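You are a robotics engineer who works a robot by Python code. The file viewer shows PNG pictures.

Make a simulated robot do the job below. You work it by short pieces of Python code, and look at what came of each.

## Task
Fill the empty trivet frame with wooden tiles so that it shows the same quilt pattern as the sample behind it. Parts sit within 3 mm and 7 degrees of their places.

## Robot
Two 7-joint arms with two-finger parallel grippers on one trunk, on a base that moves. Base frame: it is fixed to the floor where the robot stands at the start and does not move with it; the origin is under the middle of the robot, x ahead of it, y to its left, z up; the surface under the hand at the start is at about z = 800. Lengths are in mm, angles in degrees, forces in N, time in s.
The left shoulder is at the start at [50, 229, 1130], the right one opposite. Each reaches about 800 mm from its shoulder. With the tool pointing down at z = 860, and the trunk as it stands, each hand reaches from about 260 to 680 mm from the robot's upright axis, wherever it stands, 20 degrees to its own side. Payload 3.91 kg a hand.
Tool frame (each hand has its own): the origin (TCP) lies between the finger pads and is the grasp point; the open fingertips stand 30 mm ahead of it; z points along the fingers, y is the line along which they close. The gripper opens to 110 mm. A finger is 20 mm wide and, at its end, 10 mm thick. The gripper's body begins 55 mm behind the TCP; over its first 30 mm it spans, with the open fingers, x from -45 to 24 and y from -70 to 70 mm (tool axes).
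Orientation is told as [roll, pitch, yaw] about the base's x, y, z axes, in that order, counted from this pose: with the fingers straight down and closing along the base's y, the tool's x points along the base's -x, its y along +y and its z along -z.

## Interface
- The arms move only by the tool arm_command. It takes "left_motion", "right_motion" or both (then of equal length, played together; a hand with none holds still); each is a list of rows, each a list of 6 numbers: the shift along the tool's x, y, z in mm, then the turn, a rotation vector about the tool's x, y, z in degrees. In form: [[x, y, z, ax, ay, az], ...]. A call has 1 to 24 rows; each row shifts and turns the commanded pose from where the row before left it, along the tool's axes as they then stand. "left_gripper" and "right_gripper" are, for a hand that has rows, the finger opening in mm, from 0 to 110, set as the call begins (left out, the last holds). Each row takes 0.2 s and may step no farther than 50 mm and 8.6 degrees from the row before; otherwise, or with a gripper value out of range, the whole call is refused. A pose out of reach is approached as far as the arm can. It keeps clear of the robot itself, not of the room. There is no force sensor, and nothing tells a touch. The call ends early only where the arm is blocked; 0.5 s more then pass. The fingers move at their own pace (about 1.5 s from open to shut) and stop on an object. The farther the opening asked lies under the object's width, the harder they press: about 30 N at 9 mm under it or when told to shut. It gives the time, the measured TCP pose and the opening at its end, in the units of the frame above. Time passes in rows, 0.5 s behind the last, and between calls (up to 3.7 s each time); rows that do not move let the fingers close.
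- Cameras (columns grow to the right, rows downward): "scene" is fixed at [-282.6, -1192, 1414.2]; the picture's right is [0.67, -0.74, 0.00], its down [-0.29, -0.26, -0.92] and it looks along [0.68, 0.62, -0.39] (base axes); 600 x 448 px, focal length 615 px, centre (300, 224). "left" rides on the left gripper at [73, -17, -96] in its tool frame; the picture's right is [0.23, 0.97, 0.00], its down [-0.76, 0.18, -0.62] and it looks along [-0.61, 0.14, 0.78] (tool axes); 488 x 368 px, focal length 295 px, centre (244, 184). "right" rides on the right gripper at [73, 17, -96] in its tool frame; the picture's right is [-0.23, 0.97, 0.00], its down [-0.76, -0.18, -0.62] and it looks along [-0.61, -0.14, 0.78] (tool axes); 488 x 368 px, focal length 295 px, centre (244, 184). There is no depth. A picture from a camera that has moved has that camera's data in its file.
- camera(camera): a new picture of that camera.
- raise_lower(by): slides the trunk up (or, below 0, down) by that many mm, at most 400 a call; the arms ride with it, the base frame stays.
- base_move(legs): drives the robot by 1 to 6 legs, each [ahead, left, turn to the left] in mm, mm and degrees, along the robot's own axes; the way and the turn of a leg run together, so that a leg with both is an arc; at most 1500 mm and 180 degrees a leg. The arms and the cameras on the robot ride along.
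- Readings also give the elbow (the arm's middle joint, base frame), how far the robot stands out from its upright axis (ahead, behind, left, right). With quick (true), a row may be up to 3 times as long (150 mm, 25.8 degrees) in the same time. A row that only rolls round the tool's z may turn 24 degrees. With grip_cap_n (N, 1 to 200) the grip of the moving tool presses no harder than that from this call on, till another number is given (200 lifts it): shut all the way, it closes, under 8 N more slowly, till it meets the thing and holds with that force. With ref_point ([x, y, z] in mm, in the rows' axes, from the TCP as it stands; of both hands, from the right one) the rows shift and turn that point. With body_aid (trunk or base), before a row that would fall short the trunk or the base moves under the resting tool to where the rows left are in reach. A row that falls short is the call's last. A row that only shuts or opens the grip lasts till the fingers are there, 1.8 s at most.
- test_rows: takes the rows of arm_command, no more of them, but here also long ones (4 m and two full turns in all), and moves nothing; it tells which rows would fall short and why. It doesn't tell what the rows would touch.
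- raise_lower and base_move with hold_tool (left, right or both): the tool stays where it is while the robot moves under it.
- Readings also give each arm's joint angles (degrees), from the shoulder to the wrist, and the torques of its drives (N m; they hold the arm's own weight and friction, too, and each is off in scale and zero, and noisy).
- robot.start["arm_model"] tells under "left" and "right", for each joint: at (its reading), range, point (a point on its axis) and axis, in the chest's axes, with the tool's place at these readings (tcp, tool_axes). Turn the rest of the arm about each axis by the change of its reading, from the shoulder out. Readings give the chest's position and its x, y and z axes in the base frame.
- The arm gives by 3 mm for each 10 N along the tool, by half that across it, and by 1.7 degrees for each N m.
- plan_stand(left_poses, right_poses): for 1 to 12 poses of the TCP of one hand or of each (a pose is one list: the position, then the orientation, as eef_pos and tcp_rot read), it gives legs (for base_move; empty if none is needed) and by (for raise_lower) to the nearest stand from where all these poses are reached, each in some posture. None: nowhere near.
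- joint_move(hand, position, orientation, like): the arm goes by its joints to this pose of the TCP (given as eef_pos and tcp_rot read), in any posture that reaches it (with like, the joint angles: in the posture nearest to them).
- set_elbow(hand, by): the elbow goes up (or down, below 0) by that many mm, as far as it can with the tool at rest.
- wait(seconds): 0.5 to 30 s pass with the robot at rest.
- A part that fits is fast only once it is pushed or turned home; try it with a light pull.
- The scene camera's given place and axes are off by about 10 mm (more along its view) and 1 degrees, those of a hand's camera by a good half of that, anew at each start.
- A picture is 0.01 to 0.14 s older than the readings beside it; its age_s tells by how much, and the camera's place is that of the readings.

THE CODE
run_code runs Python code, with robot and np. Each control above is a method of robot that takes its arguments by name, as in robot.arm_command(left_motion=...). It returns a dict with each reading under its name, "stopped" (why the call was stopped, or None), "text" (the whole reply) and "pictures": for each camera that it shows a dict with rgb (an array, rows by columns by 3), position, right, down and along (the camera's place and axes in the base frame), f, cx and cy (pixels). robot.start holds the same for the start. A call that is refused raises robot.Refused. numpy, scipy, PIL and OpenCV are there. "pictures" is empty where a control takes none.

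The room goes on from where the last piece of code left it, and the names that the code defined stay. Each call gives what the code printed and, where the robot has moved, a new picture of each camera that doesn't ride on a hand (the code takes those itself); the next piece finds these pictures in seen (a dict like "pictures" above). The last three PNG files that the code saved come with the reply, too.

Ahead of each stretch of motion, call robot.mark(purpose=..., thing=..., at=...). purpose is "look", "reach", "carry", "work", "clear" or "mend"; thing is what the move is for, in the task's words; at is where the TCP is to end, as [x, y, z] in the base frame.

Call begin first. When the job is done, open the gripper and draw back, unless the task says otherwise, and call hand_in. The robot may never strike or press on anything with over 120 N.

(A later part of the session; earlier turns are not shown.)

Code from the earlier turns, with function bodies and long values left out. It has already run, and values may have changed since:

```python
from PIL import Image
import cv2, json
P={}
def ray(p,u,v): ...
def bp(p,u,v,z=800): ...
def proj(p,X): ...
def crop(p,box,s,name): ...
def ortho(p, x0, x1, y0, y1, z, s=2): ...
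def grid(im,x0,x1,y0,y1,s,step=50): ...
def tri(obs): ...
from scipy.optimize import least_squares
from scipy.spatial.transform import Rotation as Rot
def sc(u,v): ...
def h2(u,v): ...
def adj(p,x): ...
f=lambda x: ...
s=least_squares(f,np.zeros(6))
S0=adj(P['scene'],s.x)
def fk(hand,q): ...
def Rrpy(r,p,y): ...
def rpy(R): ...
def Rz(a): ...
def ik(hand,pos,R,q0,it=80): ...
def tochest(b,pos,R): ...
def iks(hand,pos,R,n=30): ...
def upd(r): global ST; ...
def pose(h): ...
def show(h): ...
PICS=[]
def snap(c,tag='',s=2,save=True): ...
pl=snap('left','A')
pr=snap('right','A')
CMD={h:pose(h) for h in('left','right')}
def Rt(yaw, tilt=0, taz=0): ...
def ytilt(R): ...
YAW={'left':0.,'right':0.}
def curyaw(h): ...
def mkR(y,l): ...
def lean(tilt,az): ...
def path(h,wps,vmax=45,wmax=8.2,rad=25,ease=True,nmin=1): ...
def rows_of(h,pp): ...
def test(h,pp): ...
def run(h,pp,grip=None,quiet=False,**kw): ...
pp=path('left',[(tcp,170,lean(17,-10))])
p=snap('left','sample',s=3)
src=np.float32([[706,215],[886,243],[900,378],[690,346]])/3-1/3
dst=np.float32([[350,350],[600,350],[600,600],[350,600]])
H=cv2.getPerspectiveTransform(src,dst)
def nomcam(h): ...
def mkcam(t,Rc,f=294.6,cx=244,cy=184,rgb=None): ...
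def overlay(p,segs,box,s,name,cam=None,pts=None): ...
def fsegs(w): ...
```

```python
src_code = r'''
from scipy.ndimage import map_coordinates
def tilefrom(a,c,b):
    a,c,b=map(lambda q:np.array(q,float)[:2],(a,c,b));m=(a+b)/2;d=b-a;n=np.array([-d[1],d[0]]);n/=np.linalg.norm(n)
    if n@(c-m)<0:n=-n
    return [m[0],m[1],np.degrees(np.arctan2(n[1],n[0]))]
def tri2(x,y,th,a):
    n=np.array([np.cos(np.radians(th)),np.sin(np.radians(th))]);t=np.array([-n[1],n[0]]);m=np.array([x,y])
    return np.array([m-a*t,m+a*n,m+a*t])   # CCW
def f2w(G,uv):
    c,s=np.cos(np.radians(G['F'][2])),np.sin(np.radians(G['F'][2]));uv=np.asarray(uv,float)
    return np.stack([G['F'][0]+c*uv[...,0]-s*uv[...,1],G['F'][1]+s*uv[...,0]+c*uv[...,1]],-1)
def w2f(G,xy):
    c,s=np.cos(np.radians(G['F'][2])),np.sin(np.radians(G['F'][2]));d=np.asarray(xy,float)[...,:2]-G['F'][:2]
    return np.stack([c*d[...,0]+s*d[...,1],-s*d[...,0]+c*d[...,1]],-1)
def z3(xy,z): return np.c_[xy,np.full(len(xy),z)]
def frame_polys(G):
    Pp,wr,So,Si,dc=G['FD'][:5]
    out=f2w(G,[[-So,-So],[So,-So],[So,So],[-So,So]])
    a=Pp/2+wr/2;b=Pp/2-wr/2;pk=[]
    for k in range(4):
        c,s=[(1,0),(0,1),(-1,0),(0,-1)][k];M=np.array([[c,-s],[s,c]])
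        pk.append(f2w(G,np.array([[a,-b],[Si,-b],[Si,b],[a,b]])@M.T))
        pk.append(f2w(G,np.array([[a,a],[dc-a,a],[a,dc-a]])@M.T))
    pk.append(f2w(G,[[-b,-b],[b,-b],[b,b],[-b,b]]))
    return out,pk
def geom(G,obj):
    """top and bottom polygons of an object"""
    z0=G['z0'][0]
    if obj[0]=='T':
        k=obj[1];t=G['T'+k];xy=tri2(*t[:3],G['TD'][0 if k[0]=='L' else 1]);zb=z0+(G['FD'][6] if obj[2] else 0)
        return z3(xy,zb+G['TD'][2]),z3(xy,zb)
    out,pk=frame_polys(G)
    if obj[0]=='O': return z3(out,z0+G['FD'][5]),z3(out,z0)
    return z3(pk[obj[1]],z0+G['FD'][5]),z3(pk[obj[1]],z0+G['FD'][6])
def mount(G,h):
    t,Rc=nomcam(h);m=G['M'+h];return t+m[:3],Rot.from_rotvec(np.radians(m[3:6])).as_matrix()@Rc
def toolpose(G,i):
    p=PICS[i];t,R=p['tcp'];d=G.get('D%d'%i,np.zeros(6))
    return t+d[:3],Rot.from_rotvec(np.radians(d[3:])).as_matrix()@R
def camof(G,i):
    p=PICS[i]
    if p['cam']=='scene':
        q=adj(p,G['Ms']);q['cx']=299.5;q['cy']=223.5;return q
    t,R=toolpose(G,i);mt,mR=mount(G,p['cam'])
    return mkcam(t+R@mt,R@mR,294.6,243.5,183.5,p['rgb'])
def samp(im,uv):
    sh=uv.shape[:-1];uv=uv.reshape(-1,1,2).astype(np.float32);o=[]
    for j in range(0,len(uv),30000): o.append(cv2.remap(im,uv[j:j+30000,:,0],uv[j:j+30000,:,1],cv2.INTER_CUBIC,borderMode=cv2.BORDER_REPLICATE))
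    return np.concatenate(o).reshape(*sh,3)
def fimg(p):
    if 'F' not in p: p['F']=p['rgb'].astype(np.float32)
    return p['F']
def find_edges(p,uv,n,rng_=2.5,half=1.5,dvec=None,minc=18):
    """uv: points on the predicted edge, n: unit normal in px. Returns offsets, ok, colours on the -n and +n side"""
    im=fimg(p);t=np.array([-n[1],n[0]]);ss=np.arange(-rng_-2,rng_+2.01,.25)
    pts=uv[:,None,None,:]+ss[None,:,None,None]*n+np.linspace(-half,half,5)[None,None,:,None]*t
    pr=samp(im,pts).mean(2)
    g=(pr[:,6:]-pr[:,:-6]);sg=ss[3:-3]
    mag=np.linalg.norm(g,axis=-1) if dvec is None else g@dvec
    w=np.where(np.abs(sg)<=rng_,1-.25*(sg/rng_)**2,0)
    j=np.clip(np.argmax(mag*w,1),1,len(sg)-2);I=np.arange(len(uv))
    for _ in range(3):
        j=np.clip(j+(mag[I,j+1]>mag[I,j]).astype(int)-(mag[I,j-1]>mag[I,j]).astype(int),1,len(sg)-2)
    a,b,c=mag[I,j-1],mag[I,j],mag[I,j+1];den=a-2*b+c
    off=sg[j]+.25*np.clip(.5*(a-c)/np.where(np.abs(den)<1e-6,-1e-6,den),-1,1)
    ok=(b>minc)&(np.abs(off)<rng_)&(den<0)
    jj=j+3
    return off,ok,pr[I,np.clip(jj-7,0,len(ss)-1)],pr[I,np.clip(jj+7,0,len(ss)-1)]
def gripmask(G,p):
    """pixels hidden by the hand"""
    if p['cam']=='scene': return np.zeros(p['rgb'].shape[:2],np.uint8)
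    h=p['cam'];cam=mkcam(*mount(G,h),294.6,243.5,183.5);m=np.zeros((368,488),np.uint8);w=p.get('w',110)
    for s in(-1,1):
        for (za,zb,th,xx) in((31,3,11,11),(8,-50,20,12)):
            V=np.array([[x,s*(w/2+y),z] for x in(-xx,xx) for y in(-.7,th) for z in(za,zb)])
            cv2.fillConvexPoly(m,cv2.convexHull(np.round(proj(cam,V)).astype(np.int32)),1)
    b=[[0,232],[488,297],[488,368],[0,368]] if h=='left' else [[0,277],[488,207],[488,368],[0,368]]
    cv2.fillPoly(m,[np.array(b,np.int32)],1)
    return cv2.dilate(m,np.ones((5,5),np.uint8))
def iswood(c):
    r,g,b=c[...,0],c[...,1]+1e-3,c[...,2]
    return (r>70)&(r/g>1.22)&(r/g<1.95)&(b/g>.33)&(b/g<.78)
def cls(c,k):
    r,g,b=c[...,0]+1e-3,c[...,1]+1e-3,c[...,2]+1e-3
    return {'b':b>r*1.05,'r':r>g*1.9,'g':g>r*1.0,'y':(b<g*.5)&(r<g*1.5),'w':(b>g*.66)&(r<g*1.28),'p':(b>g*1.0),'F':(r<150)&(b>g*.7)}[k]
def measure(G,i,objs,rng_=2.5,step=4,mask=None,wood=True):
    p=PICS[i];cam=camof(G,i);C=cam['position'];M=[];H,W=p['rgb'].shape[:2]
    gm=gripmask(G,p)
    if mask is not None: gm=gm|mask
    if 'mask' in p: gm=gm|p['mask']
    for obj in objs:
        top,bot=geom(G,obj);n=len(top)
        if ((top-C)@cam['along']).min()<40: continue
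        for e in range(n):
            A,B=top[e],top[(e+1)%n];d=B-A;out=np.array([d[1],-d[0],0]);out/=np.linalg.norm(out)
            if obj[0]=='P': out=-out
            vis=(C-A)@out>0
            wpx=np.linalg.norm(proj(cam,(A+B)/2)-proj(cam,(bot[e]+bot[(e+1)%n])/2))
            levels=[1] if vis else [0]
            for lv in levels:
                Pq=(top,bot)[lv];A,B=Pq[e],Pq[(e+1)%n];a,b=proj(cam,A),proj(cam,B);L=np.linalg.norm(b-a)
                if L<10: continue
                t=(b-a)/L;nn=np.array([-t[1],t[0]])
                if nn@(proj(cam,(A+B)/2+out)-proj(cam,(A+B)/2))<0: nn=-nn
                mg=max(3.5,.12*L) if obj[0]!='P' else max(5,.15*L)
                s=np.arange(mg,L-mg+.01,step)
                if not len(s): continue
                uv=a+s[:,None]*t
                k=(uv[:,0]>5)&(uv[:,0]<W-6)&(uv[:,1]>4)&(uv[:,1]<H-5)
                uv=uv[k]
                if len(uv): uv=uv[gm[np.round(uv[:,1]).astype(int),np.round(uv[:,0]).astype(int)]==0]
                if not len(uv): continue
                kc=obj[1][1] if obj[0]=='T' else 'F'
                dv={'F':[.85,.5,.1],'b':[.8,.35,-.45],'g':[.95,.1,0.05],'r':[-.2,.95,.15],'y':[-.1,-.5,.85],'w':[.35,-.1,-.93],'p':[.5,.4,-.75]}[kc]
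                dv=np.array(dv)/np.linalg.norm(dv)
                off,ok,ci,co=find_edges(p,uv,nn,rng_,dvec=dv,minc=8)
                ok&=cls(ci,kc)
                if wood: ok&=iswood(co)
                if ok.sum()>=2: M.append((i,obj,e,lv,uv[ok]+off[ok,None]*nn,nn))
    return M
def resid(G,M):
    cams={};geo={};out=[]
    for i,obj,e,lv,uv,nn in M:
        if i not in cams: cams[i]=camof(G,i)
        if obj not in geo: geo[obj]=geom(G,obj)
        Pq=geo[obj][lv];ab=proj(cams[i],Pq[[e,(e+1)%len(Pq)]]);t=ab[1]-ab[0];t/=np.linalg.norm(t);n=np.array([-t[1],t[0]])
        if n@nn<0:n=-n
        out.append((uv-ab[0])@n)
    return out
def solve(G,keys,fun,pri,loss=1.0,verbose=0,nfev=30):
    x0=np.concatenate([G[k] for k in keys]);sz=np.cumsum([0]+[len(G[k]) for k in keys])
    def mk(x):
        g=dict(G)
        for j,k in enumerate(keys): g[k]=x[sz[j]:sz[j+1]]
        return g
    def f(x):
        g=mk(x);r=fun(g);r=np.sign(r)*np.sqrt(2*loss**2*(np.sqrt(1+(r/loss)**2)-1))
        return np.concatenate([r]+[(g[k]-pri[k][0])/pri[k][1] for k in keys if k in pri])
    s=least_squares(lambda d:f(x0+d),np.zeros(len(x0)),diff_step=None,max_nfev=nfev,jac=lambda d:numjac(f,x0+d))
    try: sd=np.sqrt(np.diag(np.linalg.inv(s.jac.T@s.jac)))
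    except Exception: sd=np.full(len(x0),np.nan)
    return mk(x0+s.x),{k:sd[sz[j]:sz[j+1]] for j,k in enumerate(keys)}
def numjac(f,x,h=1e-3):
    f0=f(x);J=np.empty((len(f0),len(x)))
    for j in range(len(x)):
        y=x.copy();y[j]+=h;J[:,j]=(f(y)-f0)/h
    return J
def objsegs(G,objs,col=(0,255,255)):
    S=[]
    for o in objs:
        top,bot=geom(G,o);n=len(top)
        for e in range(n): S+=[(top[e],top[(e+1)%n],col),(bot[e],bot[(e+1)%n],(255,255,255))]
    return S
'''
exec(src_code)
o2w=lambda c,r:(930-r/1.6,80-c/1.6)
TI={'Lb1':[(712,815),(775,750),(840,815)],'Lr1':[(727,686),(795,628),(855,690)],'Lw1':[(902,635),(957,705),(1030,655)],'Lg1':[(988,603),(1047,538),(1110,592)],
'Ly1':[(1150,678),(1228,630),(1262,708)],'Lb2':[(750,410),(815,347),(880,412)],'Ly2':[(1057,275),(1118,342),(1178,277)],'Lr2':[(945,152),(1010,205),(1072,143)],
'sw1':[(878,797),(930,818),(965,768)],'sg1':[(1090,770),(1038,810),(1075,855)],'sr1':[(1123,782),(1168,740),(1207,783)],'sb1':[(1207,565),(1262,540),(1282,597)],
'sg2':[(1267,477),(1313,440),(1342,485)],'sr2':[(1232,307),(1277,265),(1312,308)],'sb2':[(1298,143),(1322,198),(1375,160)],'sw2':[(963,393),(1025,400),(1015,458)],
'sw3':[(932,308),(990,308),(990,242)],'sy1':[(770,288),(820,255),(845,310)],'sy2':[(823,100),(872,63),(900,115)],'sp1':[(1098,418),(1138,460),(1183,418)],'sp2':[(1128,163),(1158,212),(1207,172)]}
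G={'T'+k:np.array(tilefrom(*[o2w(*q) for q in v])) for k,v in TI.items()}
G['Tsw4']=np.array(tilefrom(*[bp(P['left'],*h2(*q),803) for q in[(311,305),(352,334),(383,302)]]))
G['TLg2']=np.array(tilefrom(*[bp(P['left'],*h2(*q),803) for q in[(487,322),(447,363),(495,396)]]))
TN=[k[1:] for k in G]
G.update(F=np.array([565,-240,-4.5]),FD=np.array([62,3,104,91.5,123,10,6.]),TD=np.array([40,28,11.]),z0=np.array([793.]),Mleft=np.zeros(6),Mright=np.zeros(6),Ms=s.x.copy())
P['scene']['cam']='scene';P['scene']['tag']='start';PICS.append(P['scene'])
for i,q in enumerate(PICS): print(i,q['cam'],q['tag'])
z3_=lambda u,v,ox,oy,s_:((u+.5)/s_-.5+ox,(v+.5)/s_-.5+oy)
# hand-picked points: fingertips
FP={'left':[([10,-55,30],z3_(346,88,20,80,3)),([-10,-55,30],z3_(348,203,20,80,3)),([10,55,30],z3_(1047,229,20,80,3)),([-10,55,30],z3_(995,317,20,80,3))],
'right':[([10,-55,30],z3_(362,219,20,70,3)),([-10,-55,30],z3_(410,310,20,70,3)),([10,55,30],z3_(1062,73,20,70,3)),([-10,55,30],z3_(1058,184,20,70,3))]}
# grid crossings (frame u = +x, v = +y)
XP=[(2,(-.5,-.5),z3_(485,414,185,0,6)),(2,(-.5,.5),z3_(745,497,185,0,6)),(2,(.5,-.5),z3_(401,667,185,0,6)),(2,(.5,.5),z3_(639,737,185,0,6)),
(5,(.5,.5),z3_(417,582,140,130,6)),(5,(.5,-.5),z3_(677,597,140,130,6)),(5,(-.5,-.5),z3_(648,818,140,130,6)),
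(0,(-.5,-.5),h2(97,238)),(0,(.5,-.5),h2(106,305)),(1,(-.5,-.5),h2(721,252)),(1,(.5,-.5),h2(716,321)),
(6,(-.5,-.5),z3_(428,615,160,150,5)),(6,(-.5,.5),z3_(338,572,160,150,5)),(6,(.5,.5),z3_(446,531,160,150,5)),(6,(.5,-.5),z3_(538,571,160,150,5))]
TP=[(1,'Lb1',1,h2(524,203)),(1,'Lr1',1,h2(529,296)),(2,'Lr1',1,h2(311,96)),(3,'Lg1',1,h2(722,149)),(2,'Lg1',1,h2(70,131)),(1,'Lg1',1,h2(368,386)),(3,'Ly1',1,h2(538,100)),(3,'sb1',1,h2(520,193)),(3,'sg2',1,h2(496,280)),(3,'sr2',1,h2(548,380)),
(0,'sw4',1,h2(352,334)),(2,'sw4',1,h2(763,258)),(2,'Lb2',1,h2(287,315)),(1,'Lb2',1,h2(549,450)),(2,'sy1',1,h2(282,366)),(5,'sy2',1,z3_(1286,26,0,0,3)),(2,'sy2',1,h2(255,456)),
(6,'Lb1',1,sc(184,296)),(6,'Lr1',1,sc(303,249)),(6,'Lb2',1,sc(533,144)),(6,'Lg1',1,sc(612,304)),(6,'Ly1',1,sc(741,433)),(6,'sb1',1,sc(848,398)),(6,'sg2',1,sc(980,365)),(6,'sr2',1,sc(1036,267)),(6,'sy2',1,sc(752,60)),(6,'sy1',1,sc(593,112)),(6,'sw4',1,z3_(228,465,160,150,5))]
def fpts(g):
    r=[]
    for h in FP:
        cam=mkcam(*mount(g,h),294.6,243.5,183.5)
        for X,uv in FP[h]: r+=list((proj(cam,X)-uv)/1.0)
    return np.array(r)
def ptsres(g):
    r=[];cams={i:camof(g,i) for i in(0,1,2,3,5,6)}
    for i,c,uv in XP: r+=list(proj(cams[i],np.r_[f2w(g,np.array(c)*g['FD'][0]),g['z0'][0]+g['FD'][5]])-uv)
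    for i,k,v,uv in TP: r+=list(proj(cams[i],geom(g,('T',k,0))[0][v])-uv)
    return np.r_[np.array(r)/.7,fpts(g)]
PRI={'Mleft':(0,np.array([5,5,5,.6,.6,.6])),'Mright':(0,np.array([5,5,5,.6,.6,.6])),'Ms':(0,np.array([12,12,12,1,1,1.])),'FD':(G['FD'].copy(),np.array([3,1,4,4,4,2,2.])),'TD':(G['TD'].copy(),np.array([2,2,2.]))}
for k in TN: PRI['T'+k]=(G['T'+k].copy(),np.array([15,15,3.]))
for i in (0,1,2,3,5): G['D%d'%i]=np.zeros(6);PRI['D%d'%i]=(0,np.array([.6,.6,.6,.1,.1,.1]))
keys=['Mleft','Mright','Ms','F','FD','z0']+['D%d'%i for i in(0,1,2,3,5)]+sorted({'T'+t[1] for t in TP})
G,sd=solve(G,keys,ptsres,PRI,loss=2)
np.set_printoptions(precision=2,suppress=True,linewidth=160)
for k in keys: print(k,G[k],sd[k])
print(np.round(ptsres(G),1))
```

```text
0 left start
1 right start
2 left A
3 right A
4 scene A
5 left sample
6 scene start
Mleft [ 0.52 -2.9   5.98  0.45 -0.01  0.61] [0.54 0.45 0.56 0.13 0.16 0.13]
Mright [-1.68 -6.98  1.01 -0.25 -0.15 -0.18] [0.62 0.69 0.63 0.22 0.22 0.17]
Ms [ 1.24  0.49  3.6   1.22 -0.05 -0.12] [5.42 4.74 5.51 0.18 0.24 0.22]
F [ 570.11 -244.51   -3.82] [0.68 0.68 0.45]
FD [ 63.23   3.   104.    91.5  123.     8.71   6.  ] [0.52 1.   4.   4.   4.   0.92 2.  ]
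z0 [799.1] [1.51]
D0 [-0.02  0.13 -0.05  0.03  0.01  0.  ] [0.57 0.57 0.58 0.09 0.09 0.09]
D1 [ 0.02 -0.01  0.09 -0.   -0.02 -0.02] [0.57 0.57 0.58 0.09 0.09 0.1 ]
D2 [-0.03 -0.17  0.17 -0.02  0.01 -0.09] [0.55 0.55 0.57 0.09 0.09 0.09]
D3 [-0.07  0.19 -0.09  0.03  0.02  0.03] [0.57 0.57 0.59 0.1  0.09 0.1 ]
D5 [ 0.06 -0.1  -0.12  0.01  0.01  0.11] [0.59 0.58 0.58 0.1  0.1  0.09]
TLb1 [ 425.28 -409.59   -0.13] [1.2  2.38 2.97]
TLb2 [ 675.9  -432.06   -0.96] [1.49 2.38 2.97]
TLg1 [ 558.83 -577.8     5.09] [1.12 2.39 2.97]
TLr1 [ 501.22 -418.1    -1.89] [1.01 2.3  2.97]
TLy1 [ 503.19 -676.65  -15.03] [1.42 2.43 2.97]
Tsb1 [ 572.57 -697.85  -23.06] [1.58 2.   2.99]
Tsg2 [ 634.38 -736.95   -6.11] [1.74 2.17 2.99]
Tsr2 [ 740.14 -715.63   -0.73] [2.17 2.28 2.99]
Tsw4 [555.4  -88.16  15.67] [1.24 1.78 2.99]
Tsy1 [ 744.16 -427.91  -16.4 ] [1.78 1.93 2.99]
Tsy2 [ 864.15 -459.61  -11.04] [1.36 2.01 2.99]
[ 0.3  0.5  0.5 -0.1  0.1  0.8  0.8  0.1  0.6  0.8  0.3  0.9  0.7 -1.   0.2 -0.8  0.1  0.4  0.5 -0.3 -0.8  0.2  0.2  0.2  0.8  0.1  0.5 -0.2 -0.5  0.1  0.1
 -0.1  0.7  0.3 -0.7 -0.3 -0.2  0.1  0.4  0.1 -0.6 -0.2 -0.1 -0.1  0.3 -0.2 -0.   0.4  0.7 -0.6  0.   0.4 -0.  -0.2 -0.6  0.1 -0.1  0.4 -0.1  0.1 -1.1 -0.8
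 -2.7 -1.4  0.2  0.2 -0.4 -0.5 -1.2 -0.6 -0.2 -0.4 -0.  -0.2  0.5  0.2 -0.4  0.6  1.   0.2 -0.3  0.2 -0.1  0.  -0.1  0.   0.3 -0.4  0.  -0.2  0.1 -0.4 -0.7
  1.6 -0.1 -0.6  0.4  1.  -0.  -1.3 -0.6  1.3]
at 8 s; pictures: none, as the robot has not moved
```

```python
S1=camof(G,6)
for k,v in TI.items():
    G['T'+k]=np.array(tilefrom(*[bp(S1,*proj(S0,np.r_[o2w(*q),803]),810) for q in v]))
c0=camof(G,0)
G['Tsw4']=np.array(tilefrom(*[bp(c0,*h2(*q),810) for q in[(311,305),(352,334),(383,302)]]))
G['TLg2']=np.array(tilefrom(*[bp(c0,*h2(*q),810) for q in[(487,322),(447,363),(495,396)]]))
for k in TN: PRI['T'+k]=(G['T'+k].copy(),np.array([15,15,10.]))
FO=[('O',)]+[('P',j) for j in range(9)]
TO=[('T',k,0) for k in TN]
m=np.zeros((368,488),np.uint8);cv2.fillPoly(m,[np.array([[168,20],[355,50],[385,220],[115,197]],np.int32)],1);PICS[5]['mask']=m
use=[0,1,2,3,5,6]
import time
t0=time.time()
for it,rg in enumerate([3.5,2.5,1.8]):
    M=[]
    for i in use: M+=measure(G,i,FO+TO,rng_=rg if i!=6 else rg*.7)
    if it==0:
        for k in TN:
            Mk=[m for m in M if m[1]==('T',k,0)]
            if Mk: G,_=solve(G,['T'+k],lambda g:np.concatenate(resid(g,Mk))/.7,PRI)
        continue
    keys=['Mleft','Mright','Ms','F','FD','TD','z0']+['D%d'%i for i in(0,1,2,3,5)]+['T'+k for k in TN]
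    G,sd=solve(G,keys,lambda g:np.r_[np.concatenate(resid(g,M))/.6,fpts(g)],PRI,nfev=5)
    r=np.concatenate(resid(G,M));print(len(r),r.std(),np.median(np.abs(r)),time.time()-t0)
for k in keys: print(k,G[k],sd[k])
allp=lambda M,i:np.concatenate([m[4] for m in M if m[0]==i])
overlay(PICS[2],objsegs(G,FO+TO),(0,0,488,240),3,'a.png',camof(G,2),allp(M,2))
overlay(PICS[1],objsegs(G,FO+TO),(60,50,488,270),3,'b.png',camof(G,1),allp(M,1))
overlay(PICS[6],objsegs(G,FO+TO),(160,215,530,375),4,'c.png',camof(G,6),allp(M,6))
```

```text
1710 0.3605586179337962 0.1586157729631558 17.004656553268433
1771 0.3400731386308504 0.15582521709434388 30.510743141174316
Mleft [ 0.5  -3.91  6.07  0.32  0.    0.31] [0.41 0.36 0.52 0.08 0.09 0.09]
Mright [-1.02 -6.76  1.08 -0.17 -0.33 -0.29] [0.42 0.44 0.55 0.11 0.11 0.11]
Ms [-1.73 -3.42  8.29  1.05 -0.13 -0.  ] [2.25 2.24 2.17 0.06 0.06 0.11]
F [ 570.23 -244.39   -3.88] [0.44 0.39 0.1 ]
FD [ 63.16   3.14 105.27  92.8  125.71  11.41   7.24] [0.14 0.15 0.17 0.17 0.23 0.3  0.28]
TD [41.31 28.29 12.51] [0.17 0.2  0.21]
z0 [798.02] [0.86]
D0 [ 0.1  -0.11 -0.21  0.05 -0.03 -0.1 ] [0.53 0.53 0.52 0.08 0.08 0.07]
D1 [-0.11  0.26  0.09  0.    0.06 -0.01] [0.44 0.47 0.48 0.08 0.08 0.08]
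D2 [-0.16 -0.79  0.8   0.03  0.    0.  ] [0.45 0.44 0.41 0.07 0.08 0.07]
D3 [-0.26  0.59 -0.07  0.04 -0.06  0.03] [0.51 0.53 0.52 0.08 0.08 0.08]
D5 [ 0.43  0.11 -0.62  0.06 -0.03  0.17] [0.56 0.51 0.45 0.08 0.09 0.07]
TLb1 [ 424.16 -408.81   -1.  ] [0.45 0.5  0.51]
TLr1 [ 501.28 -417.58   -2.62] [0.44 0.48 0.4 ]
TLw1 [ 530.88 -526.14  171.55] [0.5  0.61 0.35]
TLg1 [ 559.68 -577.69    5.09] [0.55 0.64 0.36]
TLy1 [ 503.53 -674.92  -18.18] [0.63 0.72 0.45]
TLb2 [ 675.44 -432.6     0.28] [0.59 0.63 0.73]
TLy2 [ 762.95 -619.33  180.14] [0.81 0.79 0.76]
TLr2 [ 842.72 -549.52 -174.28] [0.83 0.84 0.65]
Tsw1 [ 446.91 -496.77 -163.81] [0.52 0.62 0.99]
Tsg1 [ 428.18 -595.93   80.78] [0.64 0.7  1.01]
Tsr1 [ 446.8  -649.38   -3.31] [0.64 0.86 1.13]
Tsb1 [ 573.57 -698.11  -23.52] [0.7  0.79 0.94]
Tsg2 [ 635.34 -735.4    -8.69] [0.81 0.91 1.13]
Tsr2 [ 742.87 -715.3    -1.  ] [0.95 1.01 1.41]
Tsb2 [ 841.4  -754.84  169.05] [1.22 1.24 2.08]
Tsw2 [ 664.44 -539.58  -51.61] [0.7  0.63 0.94]
Tsw3 [ 761.99 -520.74 -132.72] [0.74 0.75 1.26]
Tsy1 [ 744.93 -424.58  -19.45] [0.72 0.63 1.14]
Tsy2 [ 865.65 -460.23  -11.53] [0.78 0.75 0.82]
Tsp1 [ 672.69 -632.99 -180.41] [0.71 0.75 0.88]
Tsp2 [ 824.79 -649.04  169.2 ] [1.15 1.15 2.81]
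Tsw4 [553.7  -87.11  15.09] [0.6  0.58 0.91]
TLg2 [586.12  41.83 -72.33] [0.79 0.69 0.66]
at 8 s; pictures: a.png, b.png, c.png
```

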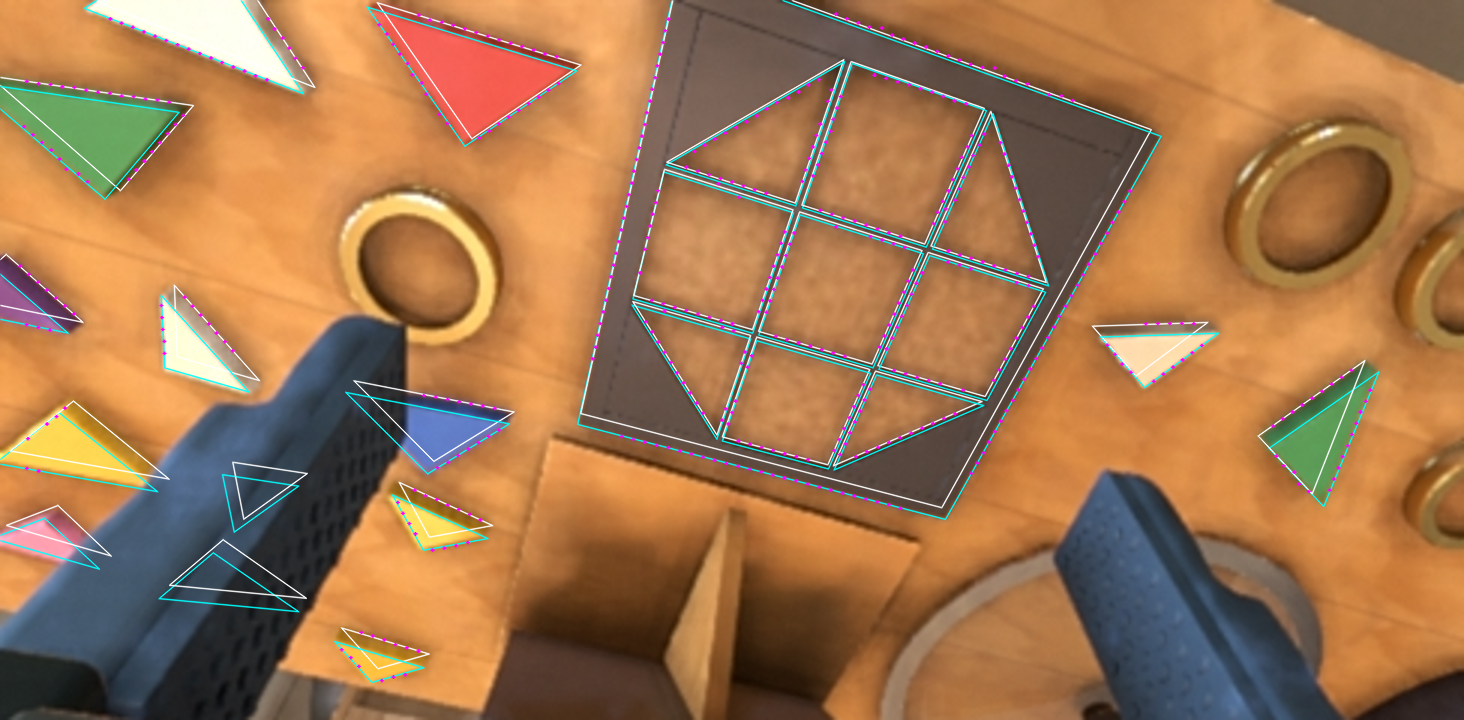

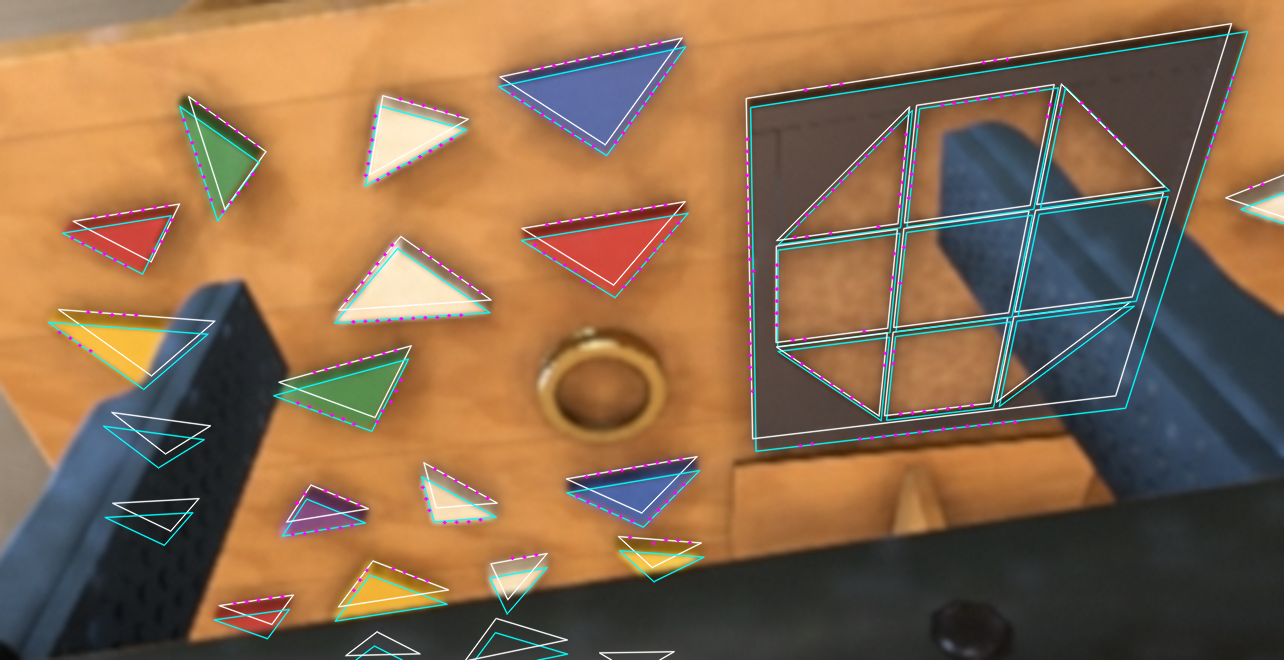

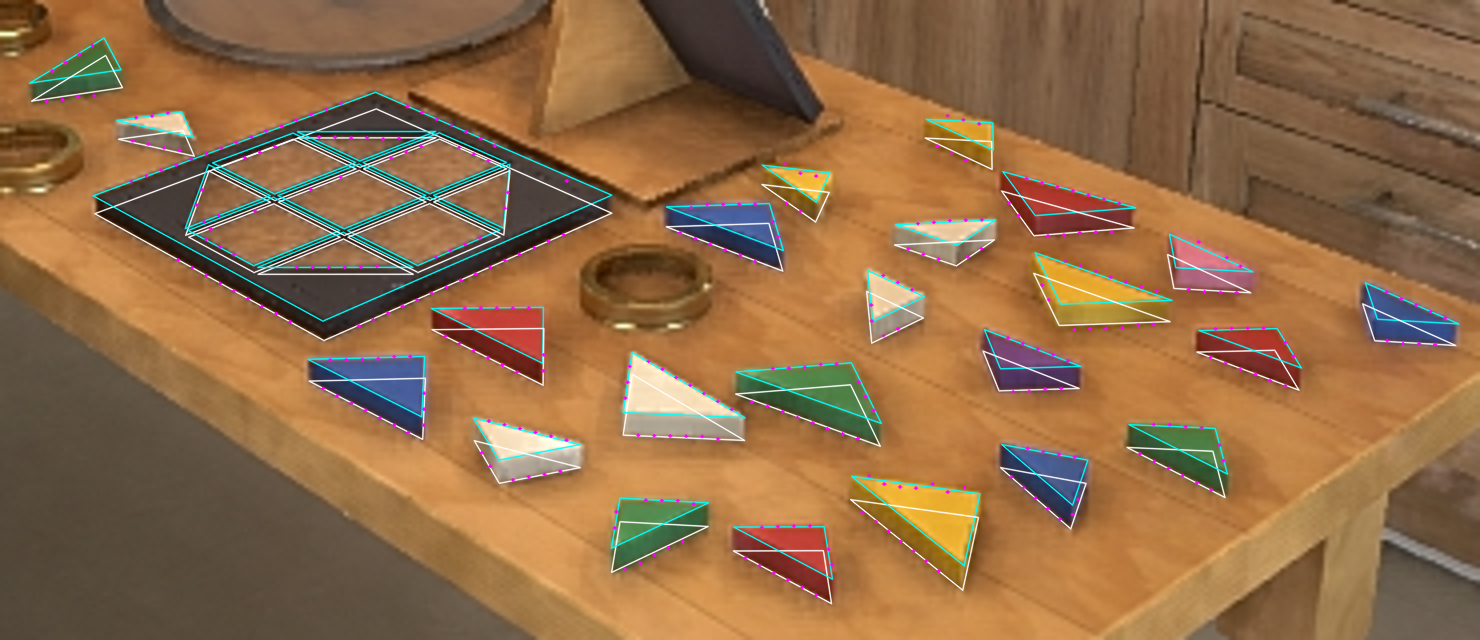

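```python
c5=camof(G,5);c6=camof(G,6);c2=camof(G,2)
def plate(x):
    R=Rz(x[3])@Rot.from_euler('y',x[4],degrees=True).as_matrix();So=105.2
    return np.array([x[:3]+R@[a*So,b*So,c] for c in(0,-11.5) for a,b in[(1,1),(1,-1),(-1,-1),(-1,1)]])
ob=[(c5,0,z3_(512,82,0,0,3)),(c5,1,z3_(1052,168,0,0,3)),(c5,3,z3_(360,550,0,0,3)),(c5,7,z3_(366,578,0,0,3)),
(c6,1,z3_(1030,460,160,150,5)),(c6,5,z3_(1012,478,160,150,5)),(c6,2,z3_(858,186,160,150,5)),(c6,6,z3_(842,203,160,150,5)),(c6,3,z3_(563,88,160,150,5)),(c6,7,z3_(548,105,160,150,5))]
s2=least_squares(lambda x:np.concatenate([proj(c,plate(x)[k])-uv for c,k,uv in ob]),[790,-262,890,-4,55]);print(s2.x,s2.fun);PL=plate(s2.x);print(PL)
print('wedge',tri([(c6,*z3_(722,218,160,150,5)),(c2,*h2(475,490))]),tri([(c6,*z3_(675,495,160,150,5)),(c2,*h2(490,340))]))
def boxsegs(t,R,lo,hi,col=(0,255,255)):
    V=np.array([[x,y,z] for x in(lo[0],hi[0]) for y in(lo[1],hi[1]) for z in(lo[2],hi[2])])@R.T+t
    return [(V[i],V[j],col) for i in range(8) for j in range(i) if bin(i^j).count('1')==1]
HB=[((-45,-70,-112),(24,70,-55)),((55,-5,-125),(105,40,-80)),((-45,-45,-150),(45,45,-112))]
t,R=PICS[1]['tcp']
overlay(PICS[6],sum([boxsegs(t,R,*b) for b in HB],[]),(130,30,280,220),5,'a.png',c6)
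crop(PICS[6],(130,30,280,220),5,'b.png')
t,R=PICS[3]['tcp'];t2,R2=PICS[2]['tcp']
overlay(PICS[4],sum([boxsegs(t,R,*b)+boxsegs(t2,R2,*b) for b in HB[:1]],[]),(180,20,480,225),5,'c.png',c6)
```

```text
[ 790.02 -271.46  897.52   -6.     55.1 ] [-0.44 -0.86 -0.5   0.77 -0.64  0.73  0.37 -0.15  0.8   1.09  1.69  1.03  0.56 -0.17  0.69  0.19 -0.38 -0.41 -0.28 -0.46]
[[ 860.88 -173.13  811.23]
 [ 838.87 -382.38  811.23]
 [ 719.17 -369.79  983.8 ]
 [ 741.17 -160.55  983.8 ]
 [ 851.49 -172.15  804.66]
 [ 829.49 -381.39  804.66]
 [ 709.79 -368.81  977.22]
 [ 731.79 -159.56  977.22]]
wedge (array([ 743.24, -264.79,  938.38]), [array([ 0.1, -0.1]), array([ 0.1, -0.1])]) (array([ 707.96, -262.93,  804.41]), [array([-0.3,  0.2]), array([-0.3,  0.4])])
at 8 s; pictures: a.png, b.png, c.png
```

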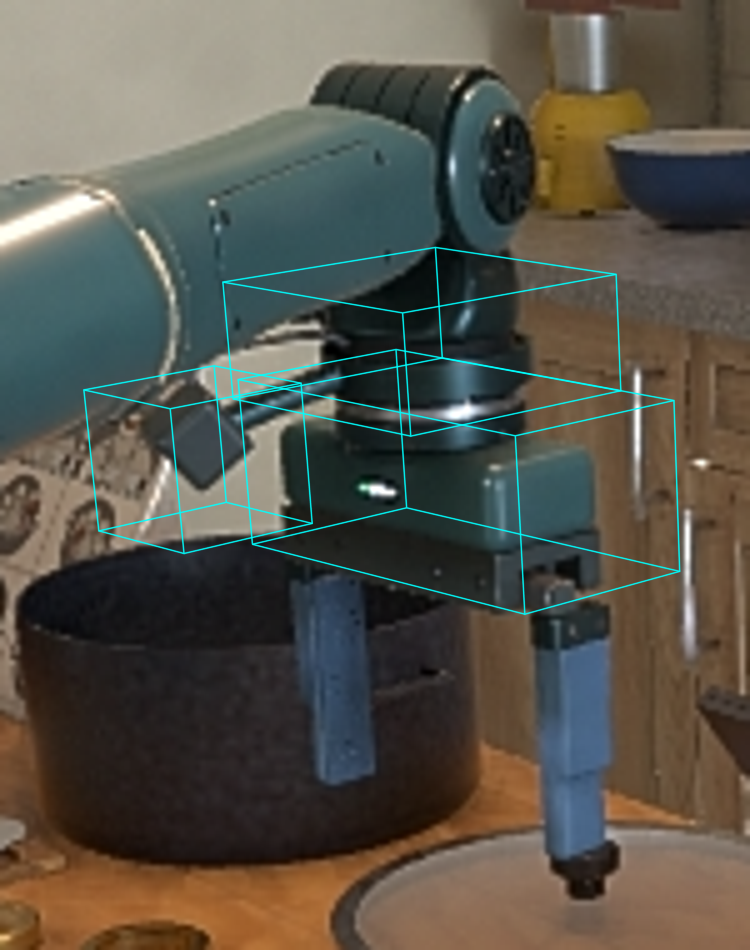

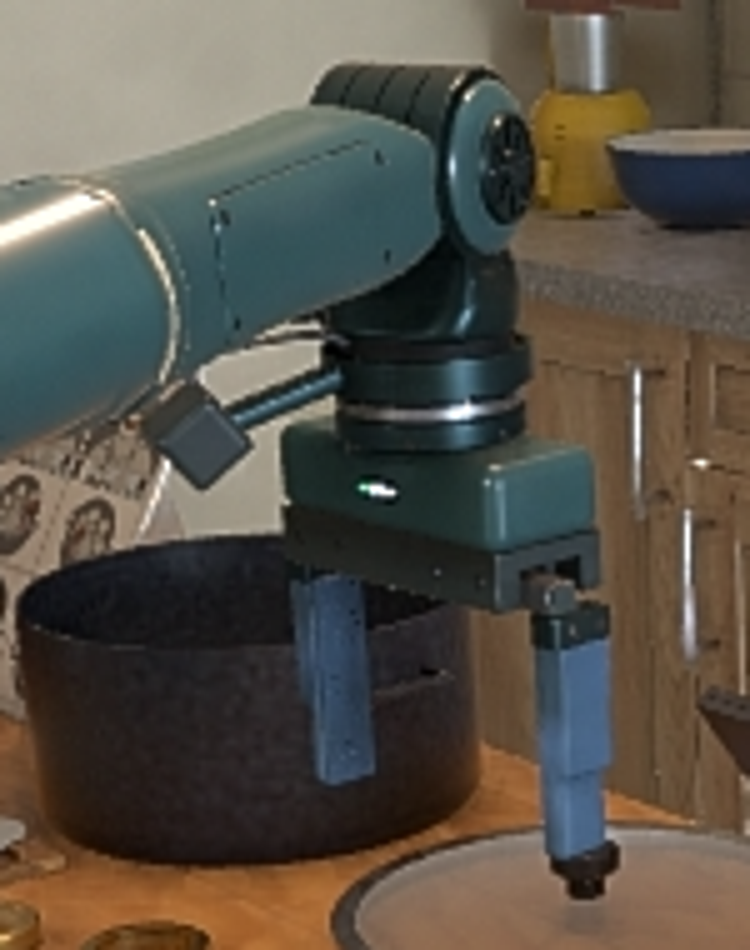

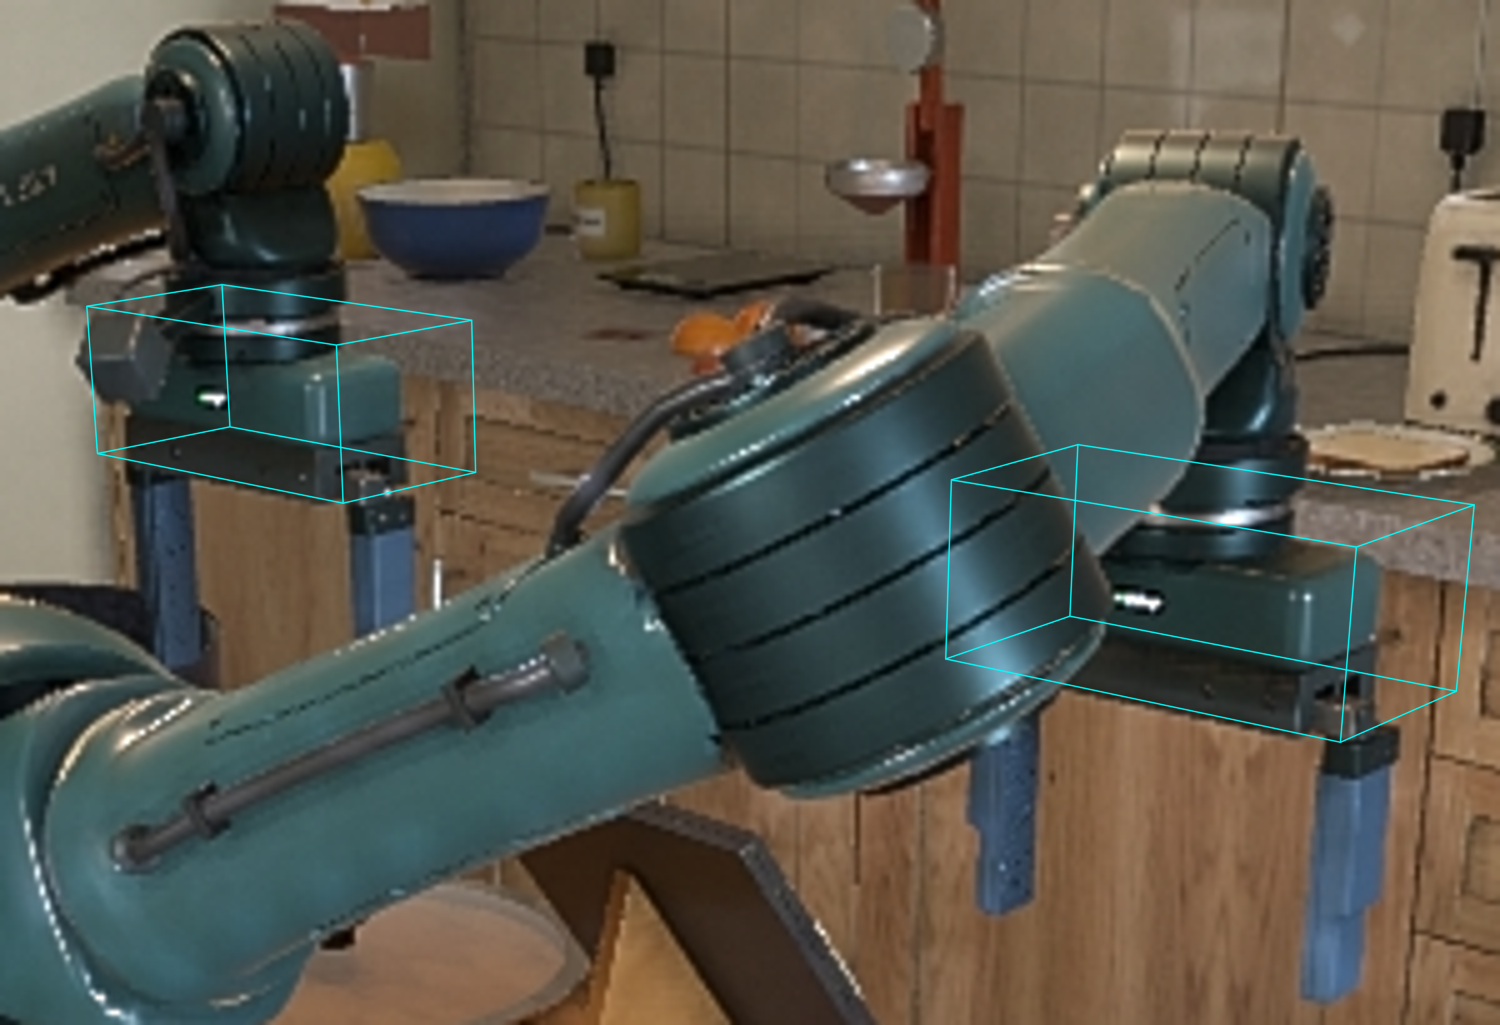

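```python
print('pot',bp(c6,178,201,799),bp(c6,137,185,799),bp(c6,225,180,799),tri([(c6,247,204),(c2,*h2(735,488))]))
RINGS=[bp(c2,*h2(279,177),815),bp(c2,*h2(879,136),815),bp(c0,*h2(530,270),815),bp(c0,*h2(644,302),815),bp(c0,*h2(593,389),815)]
print(np.array(RINGS))
def boxpts(lo,hi,st=12):
    ax=[np.linspace(a,b,max(2,int(np.ceil((b-a)/st))+1)) for a,b in zip(lo,hi)]
    g=np.stack(np.meshgrid(*ax,indexing='ij'),-1).reshape(-1,3)
    return g[((g==lo)|(g==hi)).any(1)]
def handpts(h,w,held=False):
    s=-1 if h=='left' else 1
    B=[boxpts((-45,-max(62,w/2+15),-105),(24,max(62,w/2+15),-55)),boxpts((62,s*17-20,-128),(104,s*17+20,-86))]
    an=np.linspace(0,2*np.pi,20,endpoint=False)
    for z,r in[(-110,38),(-125,38),(-140,40),(-155,48),(-175,58),(-195,58),(-225,50)]: B.append(np.c_[r*np.cos(an),r*np.sin(an),np.full(20,z)])
    for sg in(-1,1):
        for (za,zb,th) in((5,30,10),(-55,5,17)):
            b=boxpts((-10,w/2,za),(10,w/2+th,zb),10);b[:,1]*=sg;B.append(b)
    if held: B.append(boxpts((-w,-w/2,26),(w,w/2,38),10))
    return np.concatenate(B)
Rp=Rz(s2.x[3])@Rot.from_euler('y',s2.x[4],degrees=True).as_matrix();PLc=s2.x[:3].copy()
def dbox(X,lo,hi):
    d=np.maximum(np.array(lo)-X,X-np.array(hi));return np.linalg.norm(np.maximum(d,0),axis=-1)+np.minimum(d.max(-1),0)
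def dcyl(X,c,r,zt):
    a=np.hypot(X[:,0]-c[0],X[:,1]-c[1])-r;b=X[:,2]-zt;return np.hypot(np.maximum(a,0),np.maximum(b,0))+np.minimum(np.maximum(a,b),0)
def clear(h,pp,w,held=False,sub=3):
    hp=handpts(h,w,held);y0,l0=curyaw(h);K=np.array([np.r_[CMD[h][0],y0,l0]]+list(pp)) if len(pp)>1 else np.array([pp[0],pp[0]])
    K=np.concatenate([np.linspace(K[i],K[i+1],sub,endpoint=False) for i in range(len(K)-1)]+[K[-1:]])
    X=np.concatenate([hp@mkR(v[3],v[4:6]).T+v[:3] for v in K]);o={}
    o['sample']=dbox((X-PLc)@Rp,(-106,-106,-12),(106,106,9)).min()
    Xw=(X-[708,-263,800])@Rz(-6);Xw[:,0]-=np.clip(Xw[:,2],0,140)*.26
    o['wedge']=dbox(Xw,(0,-7,0),(90,7,140)).min()
    o['rings']=min(dcyl(X,c,37,818).min() for c in RINGS)
    o['lid']=min(dcyl(X,(790,-5),130,825).min(),dcyl(X,(790,-5),20,865).min())
    o['pot']=dcyl(X,(800,270),150,950).min()
    return {k:round(float(v)) for k,v in o.items()}
SLOT={'cY':(1,1,225,'L'),'cG':(1,-1,135,'L'),'cB':(-1,1,315,'L'),'cR':(-1,-1,45,'L'),
'eY':(1,0,135,'L'),'eB':(0,1,225,'L'),'eG':(0,-1,45,'L'),'eR':(-1,0,315,'L'),
'mY':(0,0,180,'s'),'mB':(0,0,270,'s'),'mG':(0,0,90,'s'),'mR':(0,0,0,'s'),
'sG':(1,0,90,'s'),'sY':(0,1,180,'s'),'sR':(0,-1,0,'s'),'sB':(-1,0,270,'s'),
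'wF':(1,0,180,'s'),'wL':(0,1,270,'s'),'wR':(0,-1,90,'s'),'wN':(-1,0,0,'s')}
uvec=lambda th:np.array([np.cos(np.radians(th)),np.sin(np.radians(th))])
def alt(G,k): return G['TD'][0 if k[0]=='L' else 1]
def slotpose(G,sn):
    """tile pose (hyp midpoint, apex direction) centred in its place"""
    i,j,th,sz=SLOT[sn];Pp,wr=G['FD'][:2];cell=Pp-wr;a=alt(G,sz);A=cell/np.sqrt(2) if sz=='L' else cell/2
    c=(A-a)/(1+np.sqrt(2));m=np.array([i,j])*Pp+uvec(th)*(c-(0 if sz=='L' else cell/2))
    return np.r_[f2w(G,m),th+G['F'][2]]
def gcenter(G,k,t): return t[:2]+uvec(t[2])*alt(G,k)/2
def sync(h,k=1.0):
    t,R=pose(h);p0,Rc=CMD[h]
    CMD[h]=(p0+k*(t-p0),Rot.from_rotvec(k*Rot.from_matrix(R@Rc.T).as_rotvec()).as_matrix()@Rc);YAW[h]=curyaw(h)[0]
sync('left',.85)
t=G['TLg2'];c=gcenter(G,'Lg2',t);yw=t[2]-90+360;print(c,yw)
pp=path('left',[([640,-50,1040],185),([c[0],c[1],910],yw),([c[0],c[1],865],yw)],rad=70)
print(clear('left',pp,70));r=test('left',pp)
for sn in SLOT:
    t=slotpose(G,sn);c=gcenter(G,SLOT[sn][3],t);o=[]
    for y in(t[2]-90,t[2]+90):
        y=(y+270)%360-270;cc=clear('right',[np.r_[c,848,y,0,0]],alt(G,SLOT[sn][3])+6);c2_=clear('right',[np.r_[c,870,y,0,0]],alt(G,SLOT[sn][3])+6);o.append((round(y),min(cc['sample'],cc['wedge']),min(c2_['sample'],c2_['wedge'])))
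    print(sn,c,o)
```

```text
pot [742.22 242.13 799.  ] [749.13 466.02 799.  ] [967.91 288.09 799.  ] (array([814.12,  15.31, 824.11]), [array([ 0.4, -0.2]), array([ 0.4, -0.3])])
[[ 598.23 -436.76  815.  ]
 [ 481.26  -53.4   815.  ]
 [ 488.22   47.37  815.  ]
 [ 495.85  142.39  815.  ]
 [ 590.57  132.63  815.  ]]
[592.39  22.16] 197.66829271920776
{'sample': 46, 'wedge': 98, 'rings': 32, 'lid': 46, 'pot': 67}
11 rows: every row is in reach
cY [ 621.6  -199.54] [(-229, 26, 26), (-49, 38, 29)]
cG [ 615.08 -295.76] [(41, 34, 25), (-139, 3, 3)]
cB [ 525.38 -193.01] [(-139, 103, 103), (41, 127, 125)]
cR [ 518.86 -289.23] [(-49, 125, 122), (-229, 119, 119)]
eY [ 619.35 -232.75] [(41, 36, 27), (-139, 6, 5)]
eB [ 558.59 -195.26] [(-229, 89, 89), (-49, 96, 93)]
eG [ 581.87 -293.51] [(-49, 64, 59), (-229, 56, 56)]
eR [ 521.11 -256.03] [(-139, 101, 101), (41, 125, 123)]
mY [ 585.34 -245.41] [(86, 77, 73), (-94, 76, 72)]
mB [ 571.25 -229.27] [(-184, 46, 46), (-4, 104, 104)]
mG [ 569.2 -259.5] [(-4, 103, 103), (-184, 45, 45)]
mR [ 555.11 -243.36] [(-94, 105, 102), (86, 106, 103)]
sG [ 632.21 -263.77] [(-4, 47, 40), (-184, -8, -8)]
sY [ 589.61 -182.4 ] [(86, 79, 75), (-94, 78, 75)]
sR [ 550.84 -306.37] [(-94, 103, 100), (86, 104, 101)]
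sB [ 508.24 -225.  ] [(-184, 109, 109), (-4, 163, 167)]
wF [ 648.35 -249.68] [(86, 22, 10), (-94, 21, 9)]
wL [ 575.52 -166.26] [(-184, 49, 49), (-4, 106, 107)]
wR [ 564.93 -322.51] [(-4, 101, 102), (-184, 43, 43)]
wN [ 492.1  -239.09] [(-94, 167, 166), (86, 168, 166)]
at 8 s; pictures: scene
```

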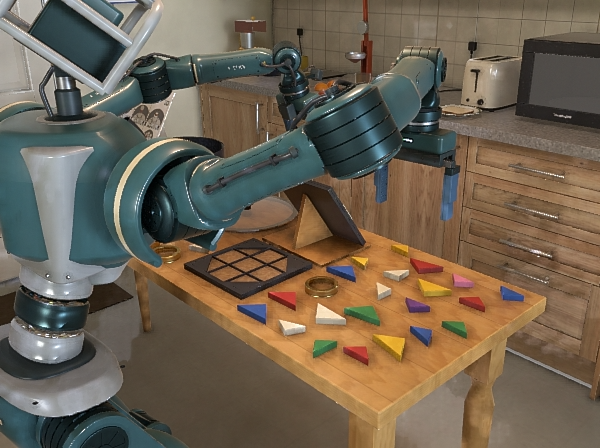

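```python
t=G['TLg2'];c=gcenter(G,'Lg2',t)
robot.mark(purpose='reach',thing='large green tile',at=[float(c[0]),float(c[1]),836])
run('left',pp,grip=62)
p=snap('left','pre Lg2',save=False);i=len(PICS)-1
overlay(p,objsegs(G,[('T','Lg2',0)]),(0,0,488,300),3,'a.png',camof(G,i))
crop(p,(140,30,380,230),6,'b.png')
```

```text
left t 10.8 [590.4, 22.4, 865.6] [0.0, 0.1, -162.3] w 62.4 q [95.1, 61.1, -110.2, 101.4, -90.7, 74.1, 57.7] el [355.4, 194.5, 1134.5]
  err [-2.   0.2  0.6] [ 0.03 -0.1   0.03]
at 11 s; pictures: scene, a.png, b.png
```

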